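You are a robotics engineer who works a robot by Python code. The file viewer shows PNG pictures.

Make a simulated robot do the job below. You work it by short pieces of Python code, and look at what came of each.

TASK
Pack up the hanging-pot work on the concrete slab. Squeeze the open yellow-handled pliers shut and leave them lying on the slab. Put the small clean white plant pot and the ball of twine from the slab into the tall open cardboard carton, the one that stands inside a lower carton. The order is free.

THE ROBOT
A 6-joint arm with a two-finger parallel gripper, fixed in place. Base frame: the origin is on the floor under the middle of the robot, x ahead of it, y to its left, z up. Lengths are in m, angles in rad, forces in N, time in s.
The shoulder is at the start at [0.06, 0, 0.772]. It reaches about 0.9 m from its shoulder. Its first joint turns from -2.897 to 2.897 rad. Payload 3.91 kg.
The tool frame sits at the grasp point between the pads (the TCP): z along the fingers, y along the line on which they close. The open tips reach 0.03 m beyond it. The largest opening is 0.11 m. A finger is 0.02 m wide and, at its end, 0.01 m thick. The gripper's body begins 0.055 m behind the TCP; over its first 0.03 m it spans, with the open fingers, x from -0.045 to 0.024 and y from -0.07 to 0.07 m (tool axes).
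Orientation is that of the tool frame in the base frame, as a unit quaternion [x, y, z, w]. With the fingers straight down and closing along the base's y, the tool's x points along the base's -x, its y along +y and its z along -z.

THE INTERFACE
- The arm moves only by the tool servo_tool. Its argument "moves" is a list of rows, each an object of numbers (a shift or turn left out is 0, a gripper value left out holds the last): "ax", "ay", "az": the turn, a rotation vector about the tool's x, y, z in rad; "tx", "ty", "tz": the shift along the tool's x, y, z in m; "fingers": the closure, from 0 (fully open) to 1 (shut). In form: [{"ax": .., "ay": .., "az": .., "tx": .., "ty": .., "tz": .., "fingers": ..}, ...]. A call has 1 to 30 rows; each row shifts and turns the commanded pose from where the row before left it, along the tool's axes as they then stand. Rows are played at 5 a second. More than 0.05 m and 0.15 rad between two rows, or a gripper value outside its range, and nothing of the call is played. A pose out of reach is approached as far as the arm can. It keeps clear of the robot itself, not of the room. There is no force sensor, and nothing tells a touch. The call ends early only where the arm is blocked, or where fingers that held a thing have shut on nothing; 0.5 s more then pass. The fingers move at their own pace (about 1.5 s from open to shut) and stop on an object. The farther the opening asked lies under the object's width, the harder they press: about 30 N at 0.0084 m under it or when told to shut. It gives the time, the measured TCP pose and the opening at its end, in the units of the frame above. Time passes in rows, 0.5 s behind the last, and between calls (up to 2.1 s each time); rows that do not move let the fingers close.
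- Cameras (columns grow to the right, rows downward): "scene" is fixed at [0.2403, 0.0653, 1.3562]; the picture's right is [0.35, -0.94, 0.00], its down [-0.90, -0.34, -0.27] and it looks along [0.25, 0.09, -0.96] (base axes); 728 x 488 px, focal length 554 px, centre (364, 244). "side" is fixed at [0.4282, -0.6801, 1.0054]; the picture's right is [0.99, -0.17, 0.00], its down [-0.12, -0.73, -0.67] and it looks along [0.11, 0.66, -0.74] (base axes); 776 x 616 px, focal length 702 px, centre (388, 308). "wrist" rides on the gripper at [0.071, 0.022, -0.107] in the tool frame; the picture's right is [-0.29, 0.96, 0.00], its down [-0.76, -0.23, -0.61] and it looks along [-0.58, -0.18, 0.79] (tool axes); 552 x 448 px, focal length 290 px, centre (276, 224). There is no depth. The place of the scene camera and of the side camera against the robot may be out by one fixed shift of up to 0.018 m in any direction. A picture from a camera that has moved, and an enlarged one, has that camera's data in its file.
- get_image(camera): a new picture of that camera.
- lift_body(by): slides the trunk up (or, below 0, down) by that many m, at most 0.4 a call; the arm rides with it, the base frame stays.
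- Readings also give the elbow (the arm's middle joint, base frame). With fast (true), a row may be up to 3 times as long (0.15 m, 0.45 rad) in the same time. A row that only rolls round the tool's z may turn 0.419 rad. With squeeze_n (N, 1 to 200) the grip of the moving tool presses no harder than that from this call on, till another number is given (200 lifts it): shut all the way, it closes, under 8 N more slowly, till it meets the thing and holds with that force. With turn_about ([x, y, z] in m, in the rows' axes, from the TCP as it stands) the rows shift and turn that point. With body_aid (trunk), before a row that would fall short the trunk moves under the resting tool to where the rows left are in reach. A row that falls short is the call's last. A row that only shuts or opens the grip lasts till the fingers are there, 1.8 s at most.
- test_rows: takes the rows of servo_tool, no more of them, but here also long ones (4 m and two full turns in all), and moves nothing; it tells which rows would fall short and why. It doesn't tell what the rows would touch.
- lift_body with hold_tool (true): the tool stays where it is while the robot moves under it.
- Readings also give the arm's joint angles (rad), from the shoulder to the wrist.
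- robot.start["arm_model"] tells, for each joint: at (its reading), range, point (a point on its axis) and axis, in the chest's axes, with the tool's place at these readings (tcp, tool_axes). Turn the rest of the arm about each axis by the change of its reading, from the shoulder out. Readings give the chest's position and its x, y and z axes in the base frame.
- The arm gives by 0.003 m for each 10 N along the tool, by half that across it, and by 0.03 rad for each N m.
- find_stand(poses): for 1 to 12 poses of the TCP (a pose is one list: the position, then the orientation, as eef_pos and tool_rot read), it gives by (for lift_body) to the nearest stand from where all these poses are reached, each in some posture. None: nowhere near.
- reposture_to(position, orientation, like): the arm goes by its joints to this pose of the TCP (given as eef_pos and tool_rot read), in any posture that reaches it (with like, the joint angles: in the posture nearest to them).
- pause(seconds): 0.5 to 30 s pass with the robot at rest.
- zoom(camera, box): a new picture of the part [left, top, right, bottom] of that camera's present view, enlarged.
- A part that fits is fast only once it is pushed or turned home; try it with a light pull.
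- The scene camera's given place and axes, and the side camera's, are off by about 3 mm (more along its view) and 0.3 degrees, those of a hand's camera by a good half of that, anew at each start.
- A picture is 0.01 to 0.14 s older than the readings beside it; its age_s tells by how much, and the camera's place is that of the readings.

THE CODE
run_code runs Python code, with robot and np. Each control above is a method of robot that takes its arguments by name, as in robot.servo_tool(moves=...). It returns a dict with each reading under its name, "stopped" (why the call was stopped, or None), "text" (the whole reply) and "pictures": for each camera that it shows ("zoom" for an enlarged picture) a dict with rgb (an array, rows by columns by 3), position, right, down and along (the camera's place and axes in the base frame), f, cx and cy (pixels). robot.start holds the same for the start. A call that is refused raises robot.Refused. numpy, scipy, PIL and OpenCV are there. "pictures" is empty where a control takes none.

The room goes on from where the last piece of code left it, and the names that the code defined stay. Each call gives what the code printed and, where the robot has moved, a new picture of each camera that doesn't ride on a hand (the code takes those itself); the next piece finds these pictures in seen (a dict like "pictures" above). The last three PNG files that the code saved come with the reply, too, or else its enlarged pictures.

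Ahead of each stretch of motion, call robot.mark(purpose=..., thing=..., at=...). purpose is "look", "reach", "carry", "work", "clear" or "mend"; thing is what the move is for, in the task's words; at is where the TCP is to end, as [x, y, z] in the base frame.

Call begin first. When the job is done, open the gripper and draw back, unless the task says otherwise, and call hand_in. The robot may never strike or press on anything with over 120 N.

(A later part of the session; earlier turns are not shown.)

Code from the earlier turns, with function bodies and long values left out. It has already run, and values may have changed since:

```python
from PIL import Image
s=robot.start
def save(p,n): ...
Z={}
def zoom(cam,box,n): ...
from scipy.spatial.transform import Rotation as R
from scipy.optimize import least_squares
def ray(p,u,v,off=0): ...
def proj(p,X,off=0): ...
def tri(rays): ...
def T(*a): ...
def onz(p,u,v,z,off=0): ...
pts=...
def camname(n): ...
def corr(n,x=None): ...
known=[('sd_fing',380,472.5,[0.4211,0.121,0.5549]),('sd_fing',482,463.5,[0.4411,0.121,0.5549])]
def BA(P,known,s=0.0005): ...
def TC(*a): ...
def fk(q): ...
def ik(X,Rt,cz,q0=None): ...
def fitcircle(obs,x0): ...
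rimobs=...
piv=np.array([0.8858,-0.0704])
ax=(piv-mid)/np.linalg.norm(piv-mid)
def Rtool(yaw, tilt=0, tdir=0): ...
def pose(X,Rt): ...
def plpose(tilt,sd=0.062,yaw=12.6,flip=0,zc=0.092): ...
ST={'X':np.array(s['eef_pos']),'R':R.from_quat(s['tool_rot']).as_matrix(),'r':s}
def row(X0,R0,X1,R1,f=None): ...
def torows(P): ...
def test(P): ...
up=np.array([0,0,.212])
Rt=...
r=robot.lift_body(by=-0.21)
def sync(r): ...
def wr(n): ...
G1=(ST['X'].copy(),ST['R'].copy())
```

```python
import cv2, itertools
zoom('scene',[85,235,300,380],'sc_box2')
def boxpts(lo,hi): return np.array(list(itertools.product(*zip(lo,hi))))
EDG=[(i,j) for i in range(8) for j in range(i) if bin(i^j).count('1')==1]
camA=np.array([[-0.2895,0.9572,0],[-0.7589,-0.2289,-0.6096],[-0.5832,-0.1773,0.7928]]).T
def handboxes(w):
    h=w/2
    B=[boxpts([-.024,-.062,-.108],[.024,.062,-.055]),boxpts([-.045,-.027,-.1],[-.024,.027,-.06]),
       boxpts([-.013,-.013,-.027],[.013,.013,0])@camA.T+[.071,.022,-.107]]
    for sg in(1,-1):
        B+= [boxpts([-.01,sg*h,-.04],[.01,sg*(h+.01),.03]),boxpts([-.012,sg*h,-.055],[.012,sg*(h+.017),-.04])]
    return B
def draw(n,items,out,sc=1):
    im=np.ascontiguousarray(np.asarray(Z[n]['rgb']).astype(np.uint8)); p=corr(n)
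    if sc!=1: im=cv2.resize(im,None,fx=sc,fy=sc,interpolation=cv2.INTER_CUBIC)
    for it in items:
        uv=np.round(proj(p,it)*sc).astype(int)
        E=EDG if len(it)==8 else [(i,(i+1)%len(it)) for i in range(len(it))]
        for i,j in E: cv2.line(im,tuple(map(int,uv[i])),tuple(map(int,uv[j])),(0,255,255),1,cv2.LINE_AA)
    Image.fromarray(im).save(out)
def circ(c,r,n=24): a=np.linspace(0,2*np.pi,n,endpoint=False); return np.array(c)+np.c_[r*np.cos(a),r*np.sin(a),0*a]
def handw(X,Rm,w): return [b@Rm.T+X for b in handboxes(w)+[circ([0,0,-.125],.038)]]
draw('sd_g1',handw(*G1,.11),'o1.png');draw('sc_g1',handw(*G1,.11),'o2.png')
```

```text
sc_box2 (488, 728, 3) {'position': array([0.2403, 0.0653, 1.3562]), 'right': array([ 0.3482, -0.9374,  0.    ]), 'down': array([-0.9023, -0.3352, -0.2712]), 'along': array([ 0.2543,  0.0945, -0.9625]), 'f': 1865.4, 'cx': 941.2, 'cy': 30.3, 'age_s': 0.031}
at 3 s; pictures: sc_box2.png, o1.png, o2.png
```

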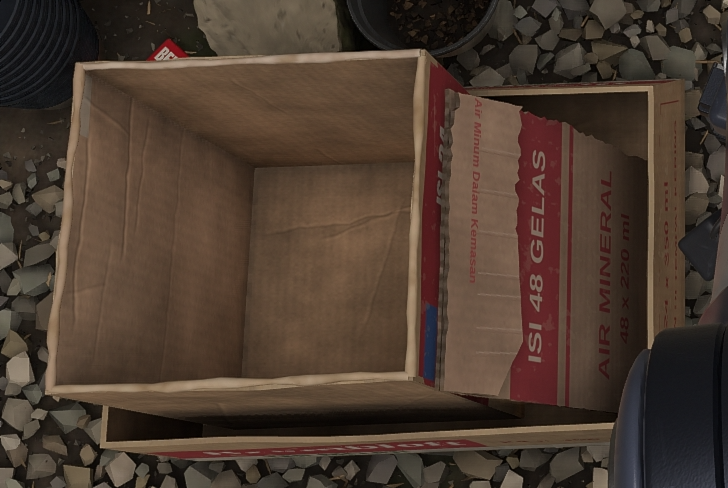

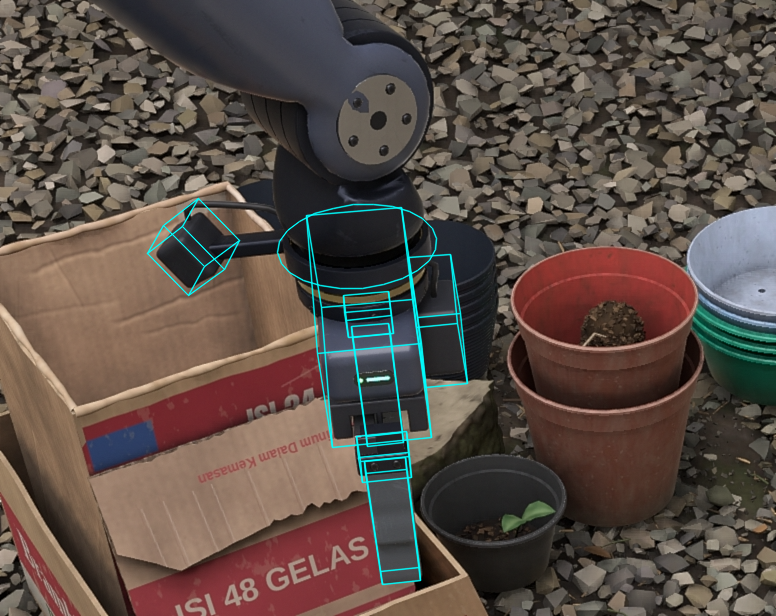

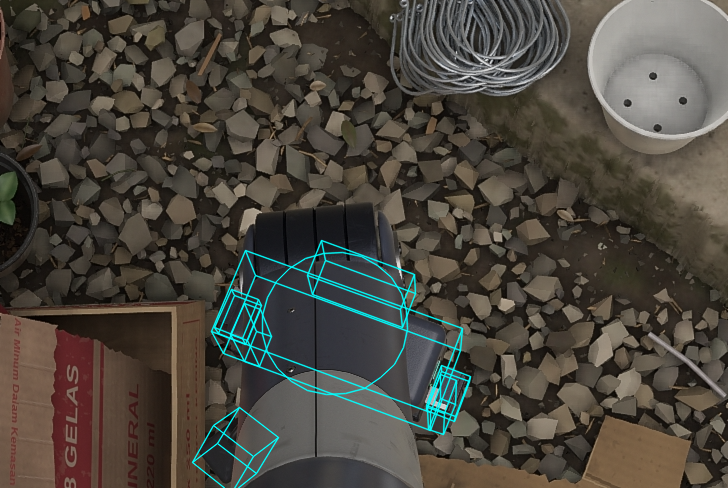

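```python
from scipy.optimize import minimize
cs=np.array([onz(corr('sc_box2'),u,v,0.297)[:2] for u,v in[(85,70),(417,58),(406,373),(56,384)]]);print(cs)
BC=cs.mean(0); bu=(cs[0]+cs[1]-cs[2]-cs[3])/2; bv=(cs[0]+cs[3]-cs[1]-cs[2])/2
print(BC,np.linalg.norm(bu),np.linalg.norm(bv),np.degrees(np.arctan2(bu[1],bu[0])),np.degrees(np.arctan2(bv[1],bv[0])))
print([onz(corr('sc_box2'),254,168,z) for z in(0,.005,.01,.015)])
HU,HV=np.linalg.norm(bu)/2,np.linalg.norm(bv)/2; ba=np.radians(22.9)
BU=np.array([np.cos(ba),np.sin(ba),0]);BV=np.array([-np.sin(ba),np.cos(ba),0]);BC3=np.r_[BC,0]
def handpts(w,wrist=True):
    L=handboxes(w)+[circ([0,0,-.125],.038),circ([0,0,-.16],.038)]
    if wrist: L+=[circ([0,0,-.205],.045)]
    return np.vstack(L)
def spans(P): u=P@BU;v=P@BV; return u.min(),u.max(),v.min(),v.max()
for side in(1,-1):
  for al in (11,6):
    out=[]
    for az in range(0,360,5):   # azimuth from hand to pot centre
        Rt=Rtool(az-90*side,al,az); d=np.array([np.cos(np.radians(az)),np.sin(np.radians(az)),0])
        P=np.vstack([handpts(.03)@Rt.T,circ(0.058*d,.0606)])
        a,b,c,e=spans(P); out.append((round(min(HU-(b-a)/2,HV-(e-c)/2),4),az,np.round([0.058*d@BU-(a+b)/2,0.058*d@BV-(c+e)/2],3).tolist()))
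    print(side,al,sorted(out)[::-1][:8])
```

```text
[[0.3399 0.631 ]
 [0.4145 0.4516]
 [0.2458 0.3804]
 [0.1719 0.5614]]
[0.293  0.5061] 0.1825121149590756 0.19487232215558117 22.69972093344981 112.3956759276931
[array([0.3406, 0.6375, 0.    ]), array([0.3403, 0.6354, 0.005 ]), array([0.34  , 0.6333, 0.01  ]), array([0.3397, 0.6312, 0.015 ])]
1 11 [(np.float64(0.0055), 335, [0.026, -0.03]), (np.float64(0.0055), 155, [-0.026, 0.03]), (np.float64(0.0045), 330, [0.022, -0.033]), (np.float64(0.0045), 150, [-0.022, 0.033]), (np.float64(0.0026), 250, [-0.028, -0.029]), (np.float64(0.0026), 70, [0.028, 0.029]), (np.float64(0.0019), 340, [0.029, -0.028]), (np.float64(0.0019), 325, [0.018, -0.035])]
1 6 [(np.float64(0.0084), 335, [0.023, -0.027]), (np.float64(0.0084), 155, [-0.023, 0.027]), (np.float64(0.0079), 330, [0.019, -0.029]), (np.float64(0.0079), 150, [-0.019, 0.029]), (np.float64(0.0063), 250, [-0.025, -0.026]), (np.float64(0.0063), 70, [0.025, 0.026]), (np.float64(0.0055), 325, [0.013, -0.032]), (np.float64(0.0055), 145, [-0.013, 0.032])]
-1 11 [(np.float64(-0.0028), 310, [0.032, -0.04]), (np.float64(-0.0028), 130, [-0.032, 0.04]), (np.float64(-0.0032), 295, [0.022, -0.041]), (np.float64(-0.0032), 290, [0.018, -0.04]), (np.float64(-0.0032), 115, [-0.022, 0.041]), (np.float64(-0.0032), 110, [-0.018, 0.04]), (np.float64(-0.0033), 305, [0.029, -0.041]), (np.float64(-0.0033), 300, [0.026, -0.041])]
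-1 6 [(np.float64(0.0015), 295, [0.022, -0.036]), (np.float64(0.0015), 115, [-0.022, 0.036]), (np.float64(0.0014), 290, [0.018, -0.036]), (np.float64(0.0014), 110, [-0.018, 0.036]), (np.float64(0.0009), 300, [0.025, -0.036]), (np.float64(0.0009), 285, [0.014, -0.036]), (np.float64(0.0009), 280, [0.007, -0.036]), (np.float64(0.0009), 120, [-0.025, 0.036])]
at 3 s; pictures: none, as the robot has not moved
```

```python
def handboxes(w):
    h=w/2
    B=[boxpts([-.023,-.058,-.104],[.023,.058,-.055]),boxpts([-.045,-.027,-.1],[-.024,.027,-.06]),
       boxpts([-.012,-.012,-.025],[.012,.012,0])@camA.T+[.071,.022,-.107]]
    for sg in(1,-1):
        B+= [boxpts([-.01,sg*h,0],[.01,sg*(h+.01),.03]),boxpts([-.011,sg*h,-.055],[.011,sg*(h+.015),0])]
    return B
def wallcl(P):
    P=P[P[:,2]<0.315]; u=(P-BC3)@BU;v=(P-BC3)@BV
    return np.array([HU-u.max(),HU+u.min(),HV-v.max(),HV+v.min()])
def dense(w):
    L=[]
    for b in handboxes(w):
        for i,j in EDG: L.append(np.linspace(b[i],b[j],7))
    return np.vstack(L)
DP=dense(.088);HP=handpts(.088)
for al in (0,4):
    out=[]
    for az in range(0,180,5):
        Rt=Rtool(az-90,al,az); d=np.array([np.cos(np.radians(az)),np.sin(np.radians(az)),0])
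        P=np.vstack([handpts(.03)@Rt.T,circ(0.058*d,.0606)])
        a,b,c,e=spans(P); out.append((round(float(min(HU-(b-a)/2,HV-(e-c)/2)),4),az,np.round([0.058*d@BU-(a+b)/2,0.058*d@BV-(c+e)/2],3).tolist()))
    print(al,sorted(out)[::-1][:8])
def twcl(x,yaw,pc):
    c=BC3+x[0]*BU+x[1]*BV+[0,0,.05]; Rt=R.from_rotvec([x[2],x[3],0]).as_matrix()@Rtool(yaw); X=c-0.02*Rt[:,2]
    w=wallcl(np.vstack([HP@Rt.T+X,circ(c,.039)]))
    D=DP@Rt.T+X; rr=np.linalg.norm(D[:,:2]-pc[:2],axis=1)-.0606; dz=D[:,2]-.103
    return np.r_[w,np.maximum(rr,dz).min(),np.linalg.norm(c[:2]-pc[:2])-.0606-.039]
for pu,pv in[(.019,-.023),(-.019,.023),(.02,.022),(-.02,-.022)]:
    pc=BC3+pu*BU+pv*BV;out=[]
    for yaw in range(-180,180,10):
        x0=np.array([-np.sign(pu)*.045,-np.sign(pv)*.05,0,0,-.02])
        r=minimize(lambda x:-x[4]+0.003*(x[2]**2+x[3]**2),x0,constraints=[{'type':'ineq','fun':lambda x:twcl(x,yaw,pc)-x[4]}],bounds=[(-.1,.1)]*2+[(-.35,.35)]*2+[(-1,1)],method='SLSQP',options={'ftol':1e-8})
        out.append((round(float(twcl(r.x,yaw,pc).min()),4),yaw,np.round(r.x[:4],3).tolist()))
    print(pu,pv,sorted(out)[::-1][:5])
```

```text
0 [(0.0142, 150, [-0.013, 0.023]), (0.0138, 155, [-0.017, 0.021]), (0.0121, 145, [-0.008, 0.025]), (0.0115, 70, [0.02, 0.02]), (0.0109, 160, [-0.02, 0.02]), (0.0105, 140, [-0.003, 0.027]), (0.0104, 65, [0.021, 0.017]), (0.0101, 75, [0.021, 0.023])]
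4 [(0.0114, 155, [-0.02, 0.023]), (0.0113, 150, [-0.016, 0.026]), (0.0091, 145, [-0.012, 0.028]), (0.0087, 70, [0.022, 0.023]), (0.0083, 160, [-0.023, 0.022]), (0.0078, 65, [0.023, 0.02]), (0.0075, 75, [0.024, 0.026]), (0.0073, 140, [-0.006, 0.03])]
0.019 -0.023 [(-0.0001, 140, [-0.038, 0.059, 0.088, 0.215]), (-0.0002, -40, [-0.037, 0.059, 0.301, 0.309]), (-0.0004, 170, [-0.052, 0.046, 0.085, 0.206]), (-0.0004, 150, [-0.041, 0.056, 0.078, 0.199]), (-0.0005, 110, [-0.036, 0.059, 0.02, 0.19])]
-0.019 0.023 [(-0.0001, -40, [0.038, -0.059, -0.087, -0.214]), (-0.0002, 140, [0.037, -0.059, -0.297, -0.308]), (-0.0004, -10, [0.052, -0.046, -0.085, -0.206]), (-0.0004, -30, [0.041, -0.056, -0.078, -0.199]), (-0.0005, 130, [0.036, -0.059, -0.299, -0.313])]
0.02 0.022 [(0.0, -100, [-0.039, -0.058, -0.207, 0.084]), (-0.0002, 80, [-0.039, -0.058, -0.281, 0.106]), (-0.0004, -90, [-0.037, -0.059, -0.212, 0.091]), (-0.0005, 90, [-0.037, -0.059, -0.334, 0.041]), (-0.0006, -70, [-0.037, -0.059, -0.153, 0.116])]
-0.02 -0.022 [(0.0, 80, [0.039, 0.058, 0.206, -0.085]), (-0.0002, -100, [0.039, 0.058, 0.281, -0.106]), (-0.0004, 90, [0.037, 0.059, 0.212, -0.091]), (-0.0005, -90, [0.037, 0.059, 0.335, -0.041]), (-0.0006, 110, [0.037, 0.059, 0.153, -0.116])]
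at 3 s; pictures: none, as the robot has not moved
```

```python
from scipy.interpolate import BSpline
def bez(Pts,t):
    P=[np.array(p,float) for p in Pts]
    while len(P)>1: P=[(1-t)*a+t*b for a,b in zip(P,P[1:])]
    return P[0]
def sm(t): t=np.clip(t,0,1); return t*t*(3-2*t)
def slerp(R0,R1,t): return R0@R.from_rotvec(t*R.from_matrix(R0.T@R1).as_rotvec()).as_matrix()
def sample(fn,v=0.04,w=0.12,acc=0.35,vf=None):
    ts=np.linspace(0,1,601); S=[fn(t) for t in ts]
    vv=[v if vf is None else vf(t) for t in ts]
    d=[max(np.linalg.norm(b[0]-a[0])/vi,R.from_matrix(a[1].T@b[1]).magnitude()/w,1e-9) for a,b,vi in zip(S,S[1:],vv)]
    c=np.r_[0,np.cumsum(d)];L=c[-1];n=1
    while True:
        st=np.array([min(1,acc*(i+1),acc*(n-i)) for i in range(n)])
        if st.sum()>=L:break
        n+=1
    return [fn(np.interp(x,c,ts)) for x in np.cumsum(st)*L/st.sum()]
def line(X1,R1,f0=None,f1=None,via=(),**k):
    X0,R0=ST['X'].copy(),ST['R'].copy()
    return sample(lambda t:(bez([X0,*via,X1],t),slerp(R0,R1,t),None if f1 is None else f0+(f1-f0)*t),**k)
def go(P,**k):
    rows=torows(P); assert len(rows)<=30,len(rows)
    r=robot.servo_tool(moves=rows,**k); sync(r)
    print(len(rows),'rows; stopped:',r['stopped'],'| pos',ST['X'],'err',ST['X']-P[-1][0],'rot err',R.from_matrix(ST['R']@P[-1][1].T).as_rotvec(),'w',r['width'],'q',r['joint angles'],'chest',r['chest position'],'t',r['time'])
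    return r
def cl(w): return 1-w/0.11
POT=np.array([0.7703,0.0705,0.1806]); d6=np.array([np.cos(np.radians(6)),np.sin(np.radians(6)),0])
Rp=Rtool(-84,11,6); rimp=POT-0.0578*d6
Xpre=rimp-0.055*Rp[:,2]
X0,R0=ST['X'].copy(),ST['R'].copy()
P=sample(lambda t:(bez([X0,Xpre-0.09*Rp[:,2],Xpre],t),slerp(R0,Rp,1-(1-t)**1.8),cl(.04)*sm(t*1.2)),v=.04,w=.13)
print(len(P),test(P))
r=go(P)
wr('w2'); zoom('side',[420,190,590,350],'sd_p2'); G2=(ST['X'].copy(),ST['R'].copy())
draw('sd_p2',handw(*G2,r['width'])+[circ(POT,.0606)],'o1.png'); draw('w2',[circ(POT,.0606,48)],'o2.png',2)
```

```text
14 every row is in reach
14 rows; stopped: None | pos [0.702  0.0644 0.2343] err [-0.0004  0.001  -0.0003] rot err [-0.0002 -0.0024  0.0019] w 0.0401 q [-0.099, 1.398, 0.0, 0.803, 0.002, 0.749, 1.562] chest [-0.0016, 0.0003, 0.5628] t 6.4
sd_p2 (616, 776, 3) {'position': array([ 0.4282, -0.6801,  1.0054]), 'right': array([ 0.9861, -0.1663,  0.    ]), 'down': array([-0.1234, -0.7317, -0.6704]), 'along': array([ 0.1115,  0.661 , -0.742 ]), 'f': 2704.3, 'cx': -62.4, 'cy': 454.3, 'age_s': 0.052}
at 6 s; pictures: scene, side, sd_p2.png, o1.png, o2.png
```

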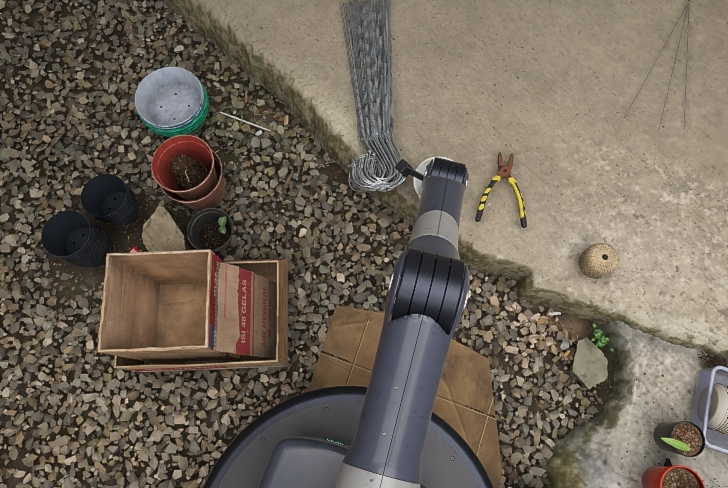

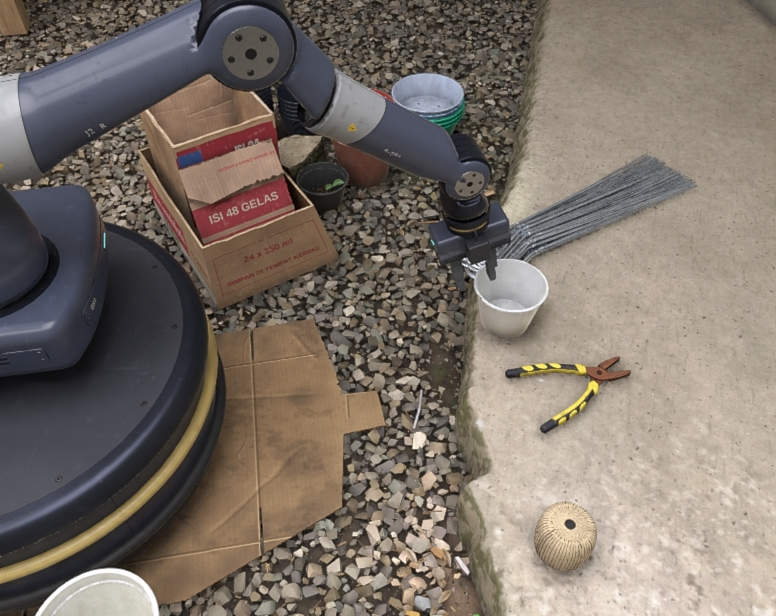

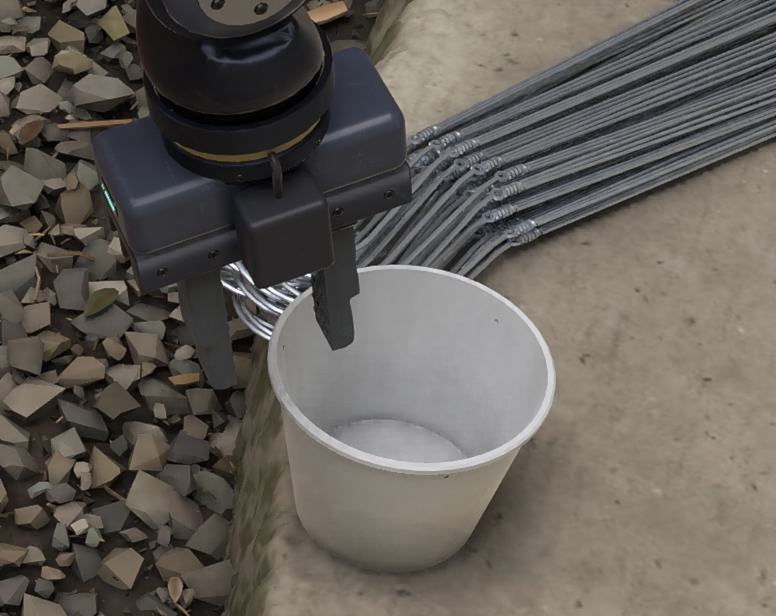

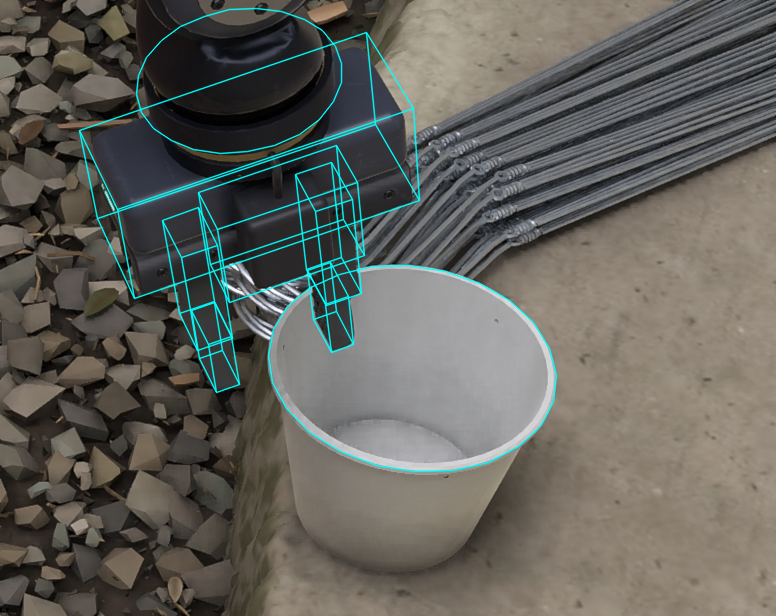

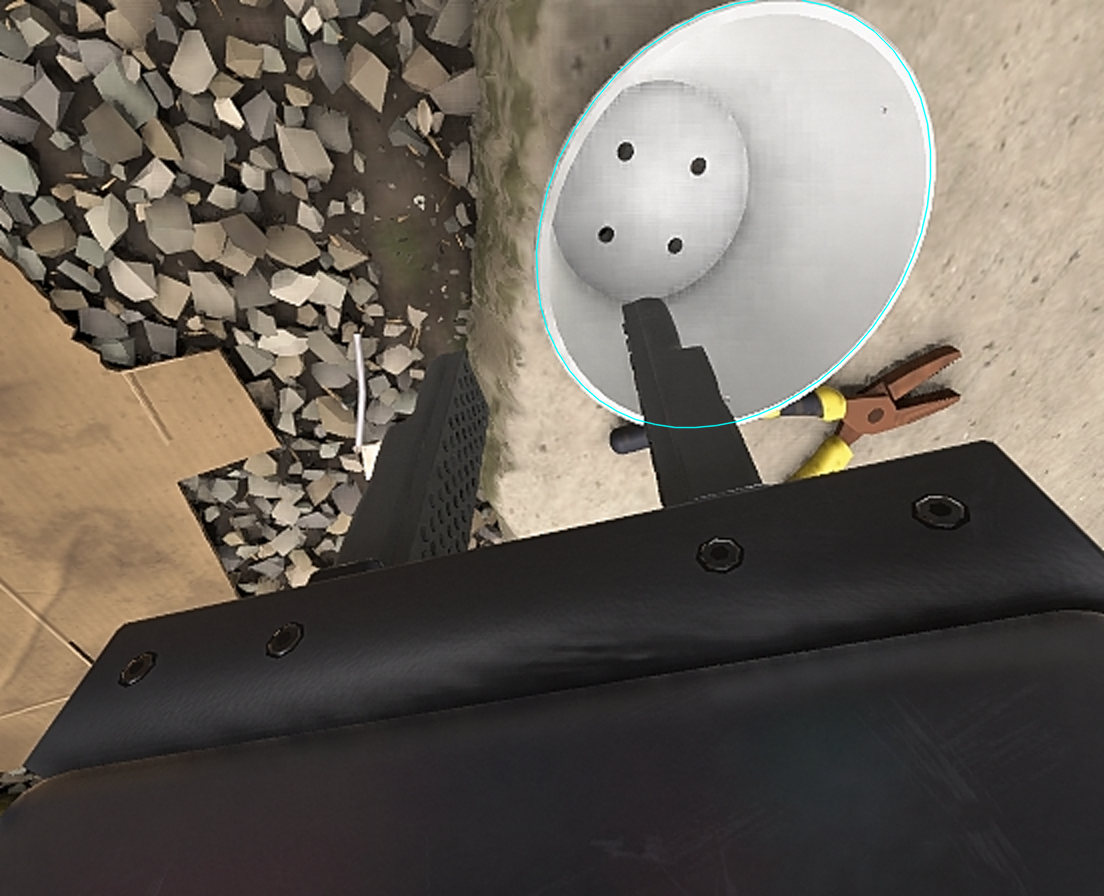

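```python
pts['pivot'].append(('w2',876/2,415/2)); pts['pothole'].append(('w2',885/2,109.5/2))
pts['d1']=[('sc_pot',332,274),('w_pot',393,183),('w2',698.5/2,166/2)]
pts['d2']=[('sc_pot',392,323),('w_pot',348,180),('w2',675/2,245/2)]
pts['d3']=[('sc_pot',281,328),('w2',625.5/2,151/2)]
pts['d4']=[('sc_pot',341,378),('w2',606/2,234/2)]
known+=[('sd_g1',382,584,list(G1[0]+G1[1]@[.01,-.065,.03])),('sd_g1',421,581,list(G1[0]+G1[1]@[-.01,-.065,.03]))]
BA(pts,known)
for k,a in pts.items(): print(k,TC(*a))
c,e=fitcircle(rimobs,[.78,.07,.18,.06]);print(c,e); POT=c[:3]
rimp=POT-0.0578*d6; Xg=rimp+0.003*Rp[:,2]
P=line(Xg,Rp,v=.02); P.append((Xg,Rp,1.0))
r=go(P)
wr('w3'); zoom('side',[420,210,590,370],'sd_p3'); G3=(ST['X'].copy(),ST['R'].copy())
draw('sd_p3',[circ(POT,.0606)],'o1.png'); draw('w3',[circ(POT,.0606,48)],'o2.png',2)
```

```text
cost 5.324652014967001 [ 0.0132  0.0002 -0.0013  0.0004 -0.0007 -0.0005  0.0035  0.0017 -0.0009
 -0.0002  0.0002  0.0014  0.0006 -0.0006 -0.0017 -0.0006 -0.0002  0.0011
  0.0002 -0.0004  0.0003]
pivot (array([ 0.8849, -0.07  ,  0.1051]), [0.0003, 0.0001, 0.0003, 0.0001])
hL (array([ 0.7433, -0.0448,  0.0994]), [0.0004, 0.0009, 0.0006])
hR (array([ 0.7677, -0.1528,  0.0996]), [0.0001, 0.0002, 0.0002])
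jawL (array([ 0.9291, -0.0446,  0.1031]), [0.0001, 0.0001, 0.0002])
jawR (array([ 0.9358, -0.0745,  0.1028]), [0.0007, 0.0006, 0.0008])
spot1 (array([ 0.8188, -0.045 ,  0.1058]), [0.0004, 0.0002, 0.0003])
spot2 (array([ 0.7968, -0.0427,  0.1057]), [0.0001, 0.0001, 0.0001])
spot3 (array([ 0.775 , -0.0431,  0.1053]), [0.0001, 0.0001, 0.0001])
pothole (array([0.8168, 0.0979, 0.1734]), [0.0001, 0.0, 0.0004, 0.0005])
twtop (array([ 0.7327, -0.3307,  0.1637]), [0.0, 0.0])
boxFL (array([0.3412, 0.6369, 0.2963]), [0.0011, 0.0011])
boxFR (array([0.4196, 0.4474, 0.2992]), [0.0003, 0.0003])
boxBL (array([0.1679, 0.562 , 0.2982]), [0.0007, 0.0007])
lowBL (array([0.1388, 0.5796, 0.16  ]), [0.0004, 0.0004])
d1 (array([0.7891, 0.0791, 0.1049]), [0.0001, 0.0001, 0.0])
d2 (array([0.7776, 0.0503, 0.1048]), [0.0001, 0.0002, 0.0003])
d3 (array([0.7607, 0.0907, 0.1038]), [0.0, 0.0])
d4 (array([0.7489, 0.0619, 0.1038]), [0.0001, 0.0001])
[0.7697 0.0706 0.1822 0.0605] 0.0008295600301240144
6 rows; stopped: None | pos [0.7132 0.0647 0.1784] err [ 0.0005  0.0001 -0.0009] rot err [-0.0049  0.0016  0.0043] w 0.0029 q [-0.098, 1.555, 0.0, 0.644, -0.002, 0.756, 1.562] chest [-0.0016, 0.0003, 0.5629] t 8.8
sd_p3 (616, 776, 3) {'position': array([ 0.4282, -0.6801,  1.0054]), 'right': array([ 0.9861, -0.1663,  0.    ]), 'down': array([-0.1234, -0.7317, -0.6704]), 'along': array([ 0.1115,  0.661 , -0.742 ]), 'f': 2704.3, 'cx': -62.4, 'cy': 377.3, 'age_s': 0.028}
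at 9 s; pictures: scene, side, sd_p3.png, o1.png, o2.png
```

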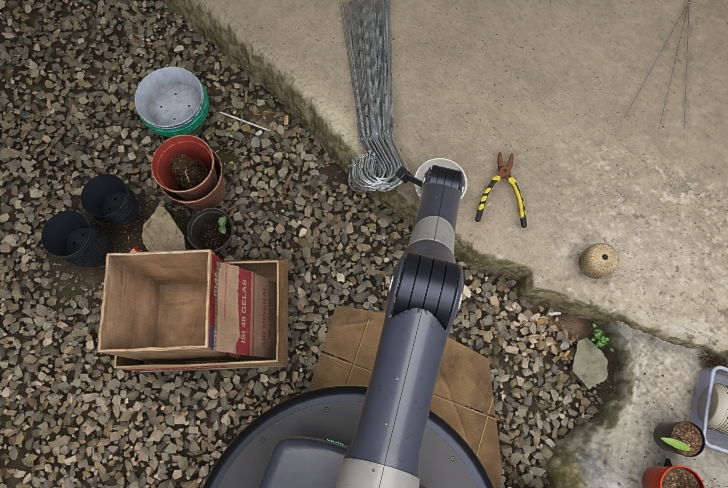

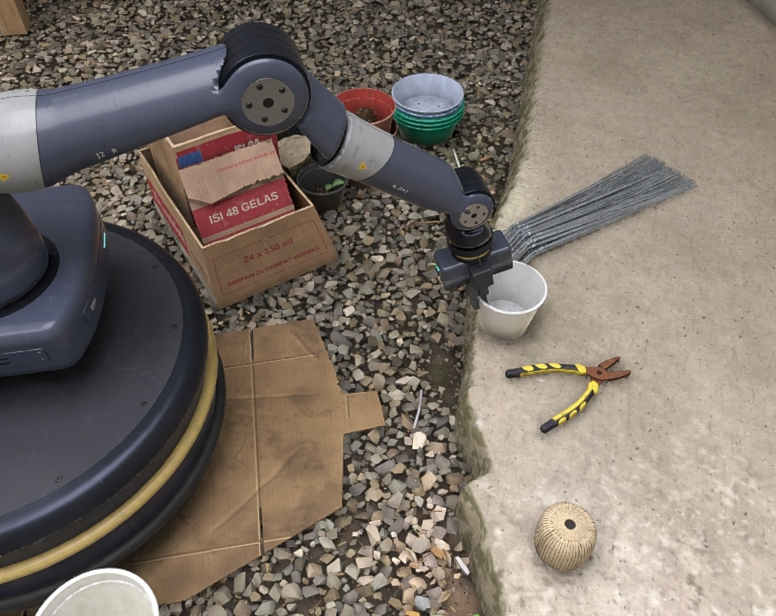

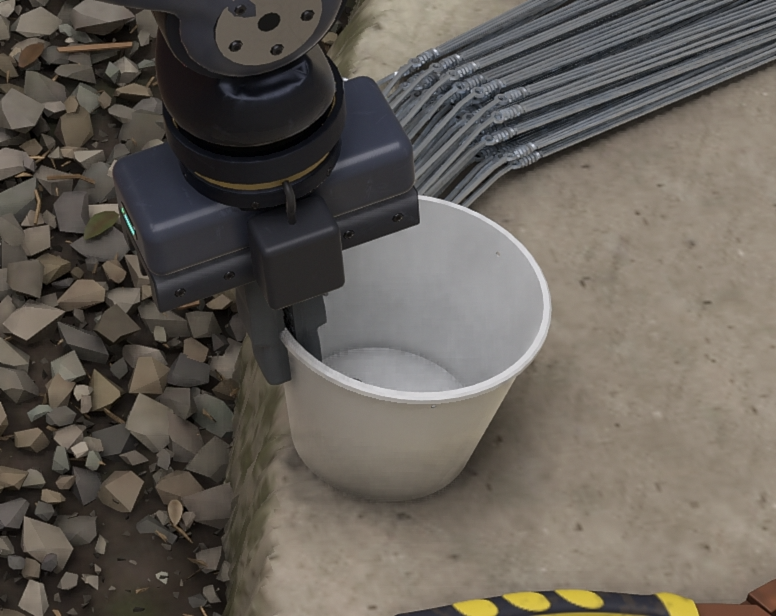

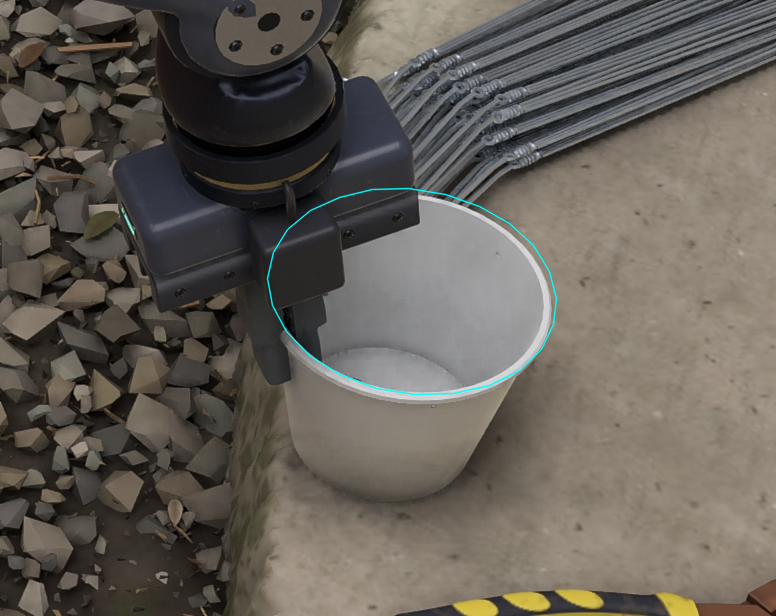

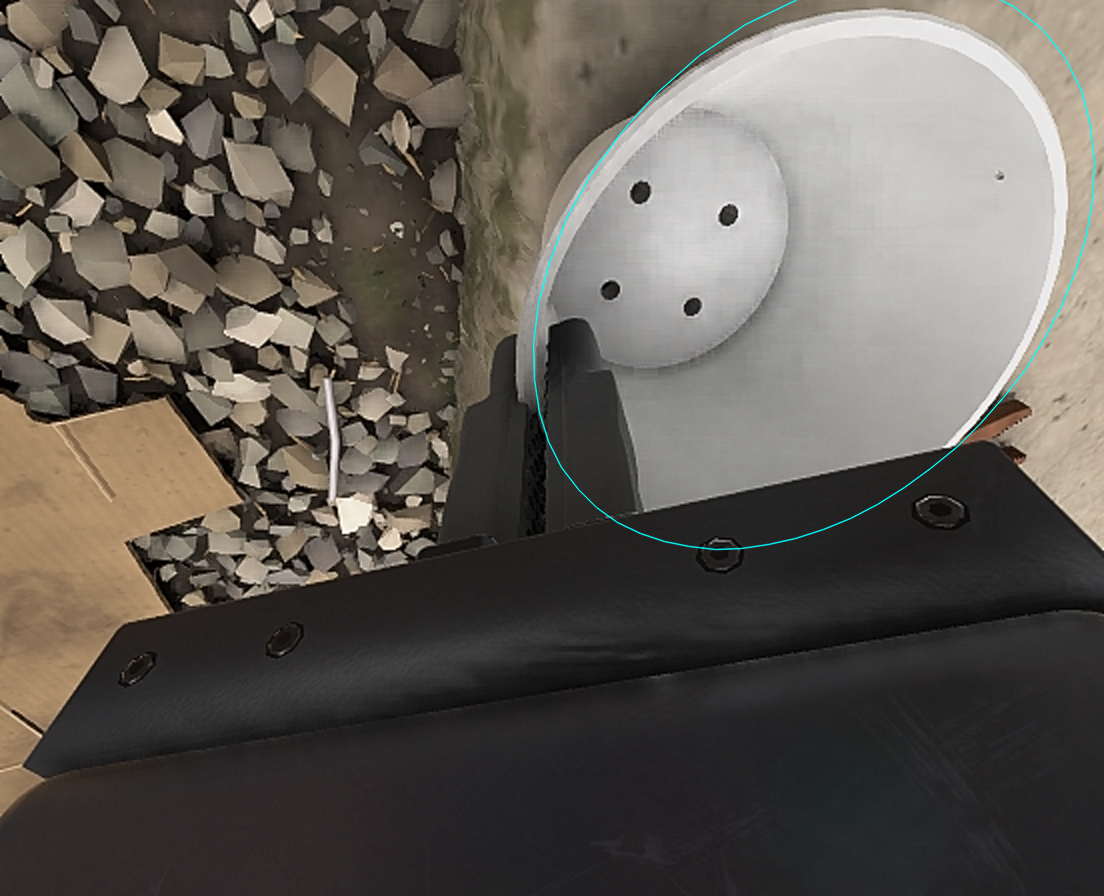

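```python
cs=np.array([onz(corr('sc_box2'),u,v,0.298)[:2] for u,v in[(85,70),(417,58),(406,373),(56,384)]]);BC=cs.mean(0);BC3=np.r_[BC,0];print(BC)
PF=np.array([TC(*pts[k])[0]-POT for k in('d1','d2','d3','d4','pothole')])
def potpose(n,uv,X,Rm,x0=None):
    p=corr(n)
    if x0 is None: x0=np.r_[G3[1].T@(POT-G3[0]),R.from_matrix(G3[1].T).as_rotvec()]
    def f(x): return np.r_[(proj(p,(PF@R.from_rotvec(x[3:]).as_matrix().T+x[:3])@Rm.T+X)-uv).ravel(),(x[:3]-x0[:3])*50]
    r=least_squares(f,x0); print('pnp',r.x,np.abs(r.fun).max()); return r.x
ph=potpose('w3',np.array([(728.5,214),(692.5,306.5),(640.5,192),(610.5,290),(1000,175)])/2,*G3)
def potpts(ph): return np.vstack([circ([0,0,0],.0606),circ([0,0,-.09],.041)])@R.from_rotvec(ph[3:]).as_matrix().T+ph[:3]
print('pot axis in world',G3[1]@R.from_rotvec(ph[3:]).as_matrix()[:,2])
def fitin(P):
    a,b,c,e=spans(P); return (HU-(b-a)/2,HV-(e-c)/2),BC3-(a+b)/2*BU-(c+e)/2*BV
for yaw in range(54,72,2):
    print(yaw,fitin(np.vstack([handpts(.03),potpts(ph)])@Rtool(yaw).T))
Rc=Rtool(62); _,Xc=fitin(np.vstack([handpts(.03),potpts(ph)])@Rc.T); Xa=Xc+[0,0,.425]
X0,R0=ST['X'].copy(),ST['R'].copy()
fn=lambda t:(bez([X0,X0+[-.01,0,.2],[.62,.27,.5],Xa+[.06,-.06,.06],Xa],t),slerp(R0,Rc,sm((t-.05)/.95)*.5+.5*np.clip((t-.08)/.92,0,1)))
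P=sample(fn,v=.04,w=.135)
for p in P: 
    W=potpts(ph)@p[1].T+p[0]; print(p[0],round(W[:,2].min(),3))
print(len(P),test(P))
```

```text
[0.2935 0.5055]
pnp [-0.0036  0.0531  0.0074 -1.9386 -2.2813 -0.2102] 0.2529613590511275
pot axis in world [ 0.0091 -0.0108  0.9999]
54 ((np.float64(0.015462994273368239), np.float64(0.013416840215922987)), array([0.3237, 0.4939, 0.    ]))
56 ((np.float64(0.015725865746192516), np.float64(0.013946288649824543)), array([0.3234, 0.4939, 0.    ]))
58 ((np.float64(0.01608075912310976), np.float64(0.014545949300278485)), array([0.3231, 0.494 , 0.    ]))
60 ((np.float64(0.015950941428232904), np.float64(0.015246598905524975)), array([0.3223, 0.4938, 0.    ]))
62 ((np.float64(0.01582580593239627), np.float64(0.016047383831946885)), array([0.3213, 0.4936, 0.    ]))
64 ((np.float64(0.015792570578930284), np.float64(0.01694732844646281)), array([0.3203, 0.4934, 0.    ]))
66 ((np.float64(0.015851275859993658), np.float64(0.01794533630518577)), array([0.3193, 0.4932, 0.    ]))
68 ((np.float64(0.015107252290739254), np.float64(0.019040191489271288)), array([0.3191, 0.4934, 0.    ]))
70 ((np.float64(0.014141302924623123), np.float64(0.018344014894589936)), array([0.3184, 0.4952, 0.    ]))
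[0.7124 0.0651 0.1922] 0.104
[0.7098 0.068  0.2194] 0.132
[0.7038 0.0772 0.2572] 0.169
[0.6948 0.0918 0.2926] 0.205
[0.6828 0.1109 0.3248] 0.236
[0.6687 0.1323 0.3521] 0.263
[0.6533 0.1544 0.3747] 0.284
[0.6369 0.1768 0.3937] 0.302
[0.6195 0.1995 0.4097] 0.317
[0.6011 0.2224 0.4232] 0.329
[0.5818 0.2453 0.4345] 0.34
[0.5617 0.2681 0.4439] 0.348
[0.5407 0.291  0.4514] 0.355
[0.5189 0.3137 0.4572] 0.359
[0.4963 0.3364 0.4612] 0.362
[0.473  0.3589 0.4635] 0.364
[0.4489 0.3814 0.464 ] 0.363
[0.4242 0.4036 0.4625] 0.361
[0.3989 0.4258 0.4589] 0.357
[0.3732 0.4479 0.4526] 0.35
[0.3473 0.47   0.4426] 0.339
[0.3297 0.4856 0.4321] 0.329
[0.3213 0.4936 0.425 ] 0.321
23 every row is in reach
at 9 s; pictures: scene, side
```

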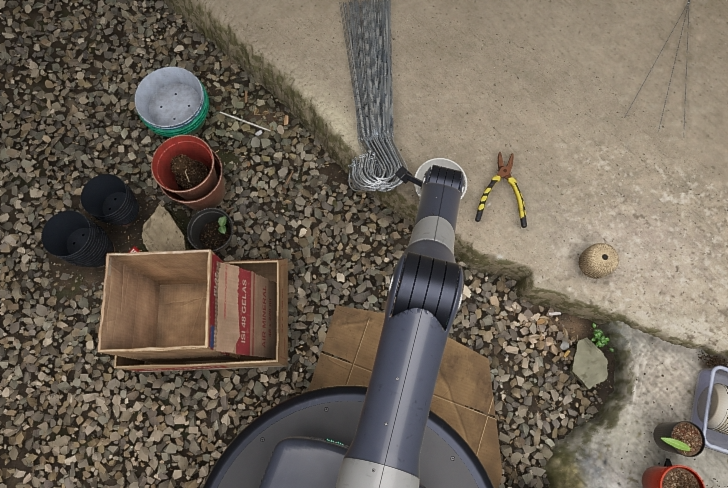

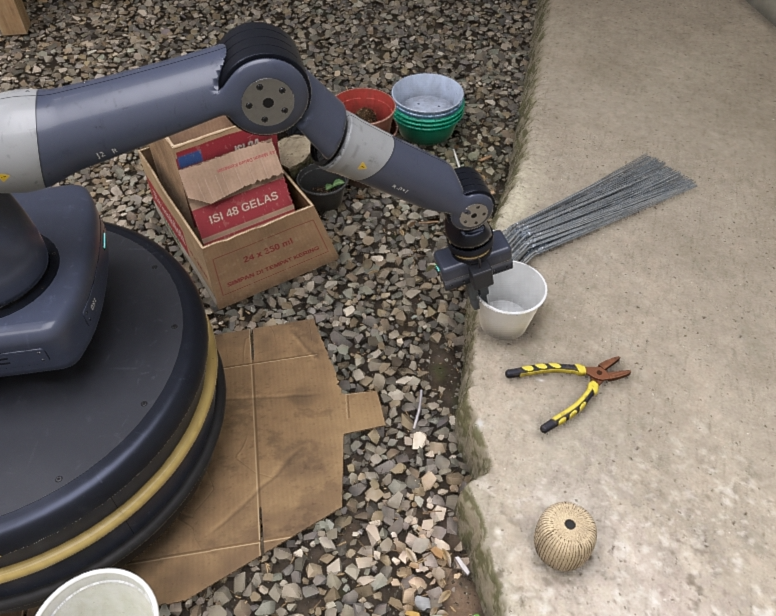

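```python
Rc=Rtool(64); _,Xc=fitin(np.vstack([handpts(.03),potpts(ph)])@Rc.T); Xa=Xc+[0,0,.425]
P=sample(fn,v=.04,w=.135)
robot.mark(purpose='carry',thing='small white plant pot',at=[float(Xc[0]),float(Xc[1]),0.11])
r=go(P)
wr('w4'); G4=(ST['X'].copy(),ST['R'].copy())
zoom('side',[100,0,340,230],'sd_c4'); zoom('scene',[40,200,300,400],'sc_c4')
def cart(z): return np.array([BC3+a*HU*BU+b*HV*BV+[0,0,z] for a,b in[(1,1),(1,-1),(-1,-1),(-1,1)]])
draw('w4',[cart(.298),cart(.01)],'o2.png',2)
```

```text
23 rows; stopped: None | pos [0.3249 0.4934 0.4256] err [0.0046 0.     0.0006] rot err [ 0.004   0.0049 -0.007 ] w 0.0028 q [-1.073, 0.922, 0.0, 1.112, 0.009, 1.107, -0.044] chest [-0.002, 0.0008, 0.5628] t 14.5
sd_c4 (616, 776, 3) {'position': array([ 0.4282, -0.6801,  1.0054]), 'right': array([ 0.9861, -0.1663,  0.    ]), 'down': array([-0.1234, -0.7317, -0.6704]), 'along': array([ 0.1115,  0.661 , -0.742 ]), 'f': 1881.3, 'cx': 837.9, 'cy': 824.9, 'age_s': 0.045}
sc_c4 (488, 728, 3) {'position': array([0.2403, 0.0653, 1.3562]), 'right': array([ 0.3482, -0.9374,  0.    ]), 'down': array([-0.9023, -0.3352, -0.2712]), 'along': array([ 0.2543,  0.0945, -0.9625]), 'f': 1352.4, 'cx': 837.4, 'cy': 107.4, 'age_s': 0.035}
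at 15 s; pictures: scene, side, sd_c4.png, sc_c4.png, o2.png
```

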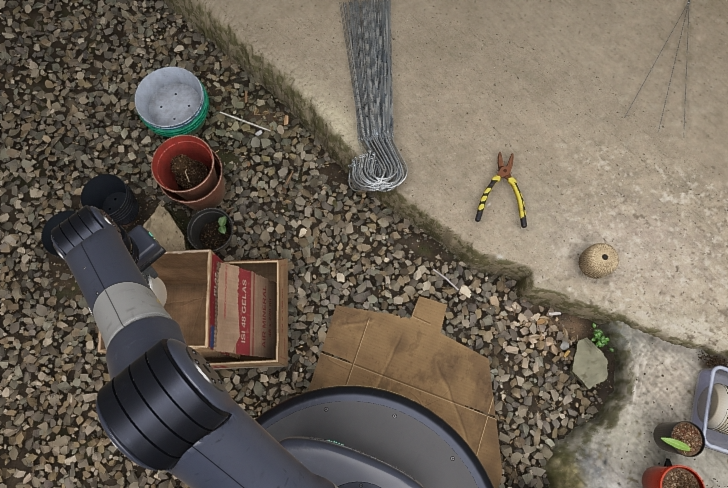

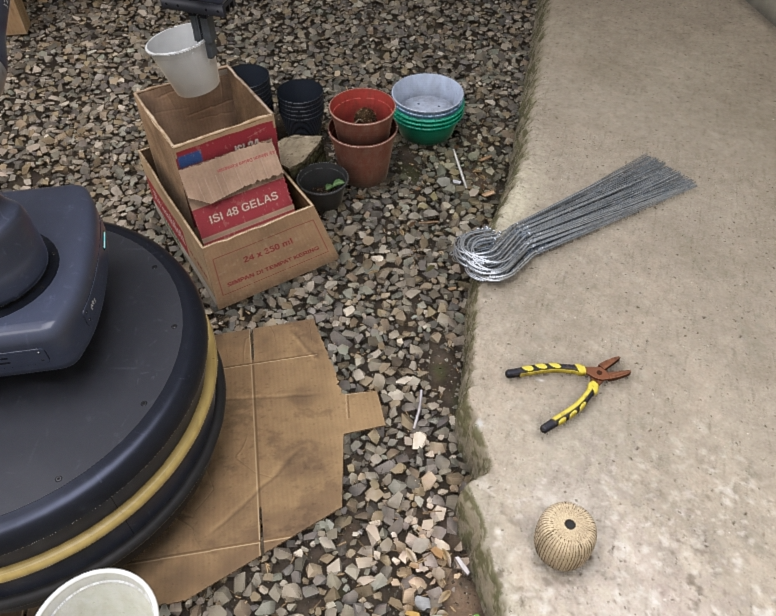

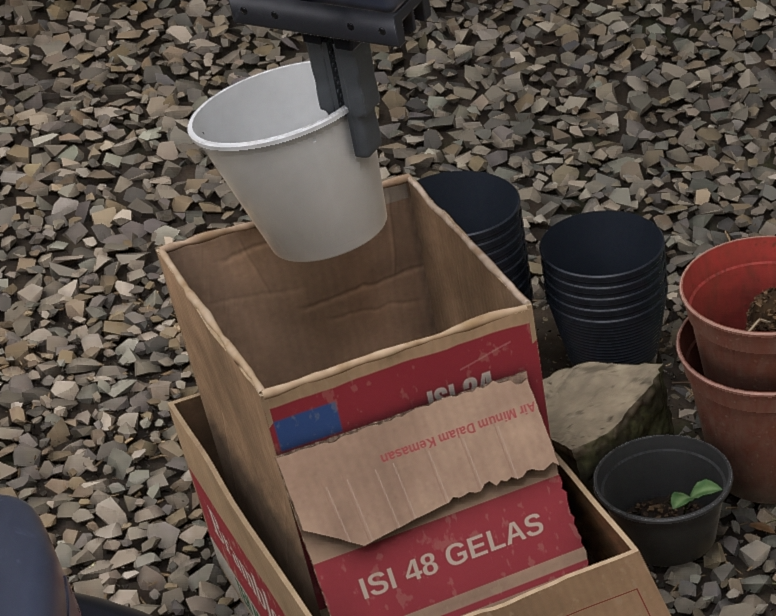

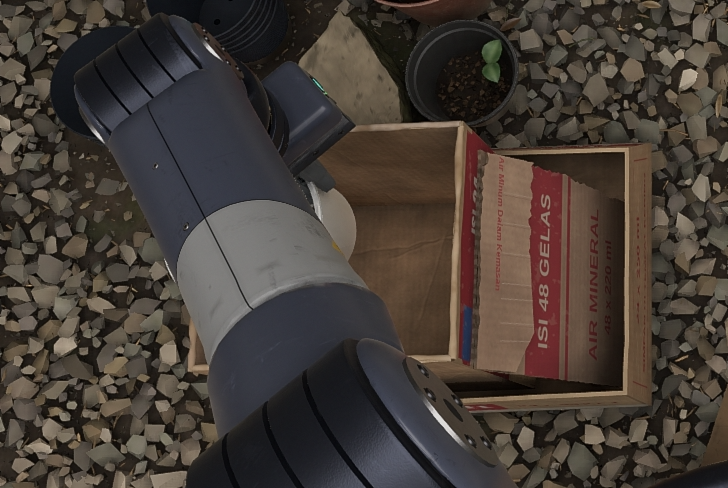

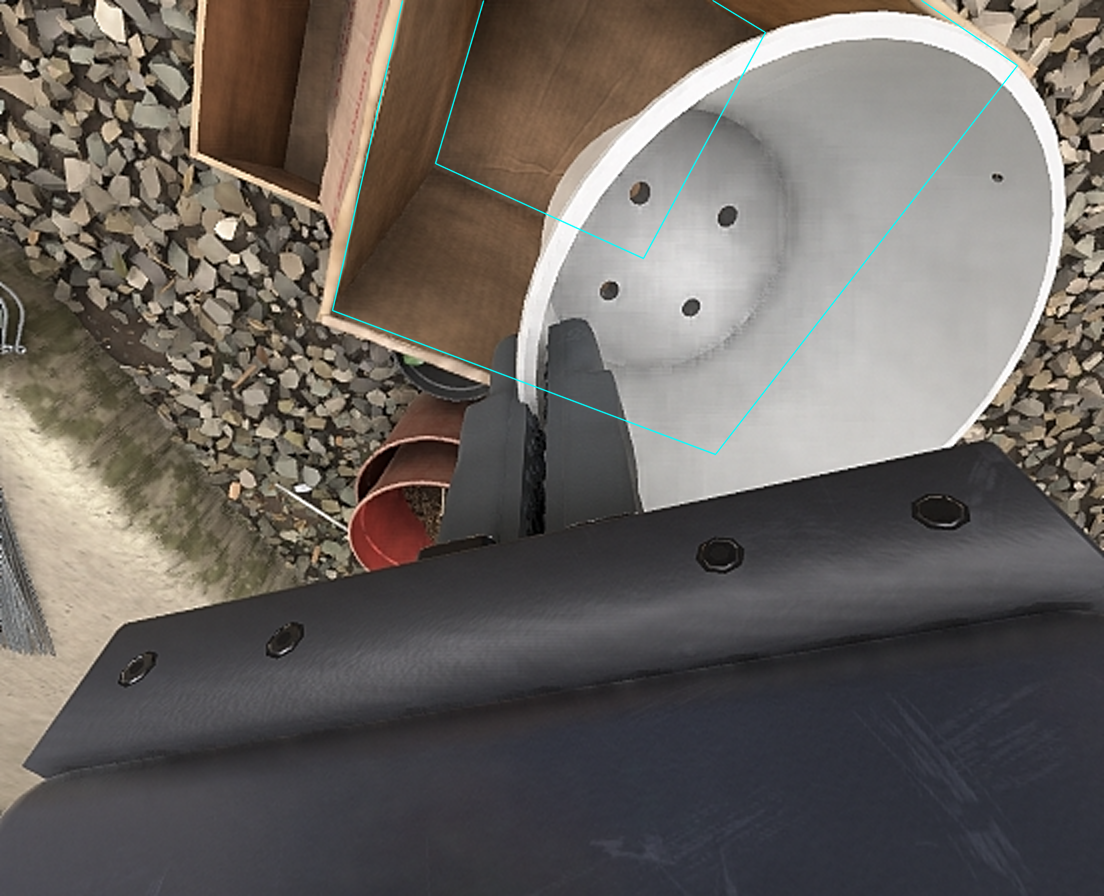

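```python
rr=robot.get_image(camera='wrist'); print(rr['text'])
ph=potpose('w4',np.array([(727.5,216),(691,307.5),(639.5,192.5),(609.5,290.5),(997.5,177.5)])/2,*G4,x0=ph)
print(Z['w4']['position'],G4[0]+G4[1]@[.071,.022,-.107])
p=zoom('wrist',[150,0,370,180],'w4z')
def enh(n,out,lo=2,hi=80):
    im=np.asarray(Z[n]['rgb']).astype(np.uint8); g=cv2.cvtColor(im,cv2.COLOR_RGB2GRAY)
    Image.fromarray(cv2.resize(cv2.createCLAHE(6,(6,6)).apply(g),None,fx=2,fy=2,interpolation=cv2.INTER_CUBIC)).save(out)
enh('w4z','o1.png');enh('sc_box2','o2.png')
```

```text
taken
pnp [-0.0036  0.0535  0.0068 -1.9341 -2.2919 -0.2158] 0.24148778222672718
[0.2747 0.439  0.533 ] [0.2741 0.4392 0.5326]
w4z (448, 552, 3) {'position': array([0.2747, 0.439 , 0.533 ]), 'right': array([-0.7294,  0.6841,  0.0045]), 'down': array([0.5445, 0.5763, 0.6094]), 'along': array([ 0.4143,  0.4469, -0.7928]), 'f': 721.9, 'cx': 315.8, 'cy': 557.5, 'age_s': 0.022}
at 15 s; pictures: w4z.png, o1.png, o2.png
```

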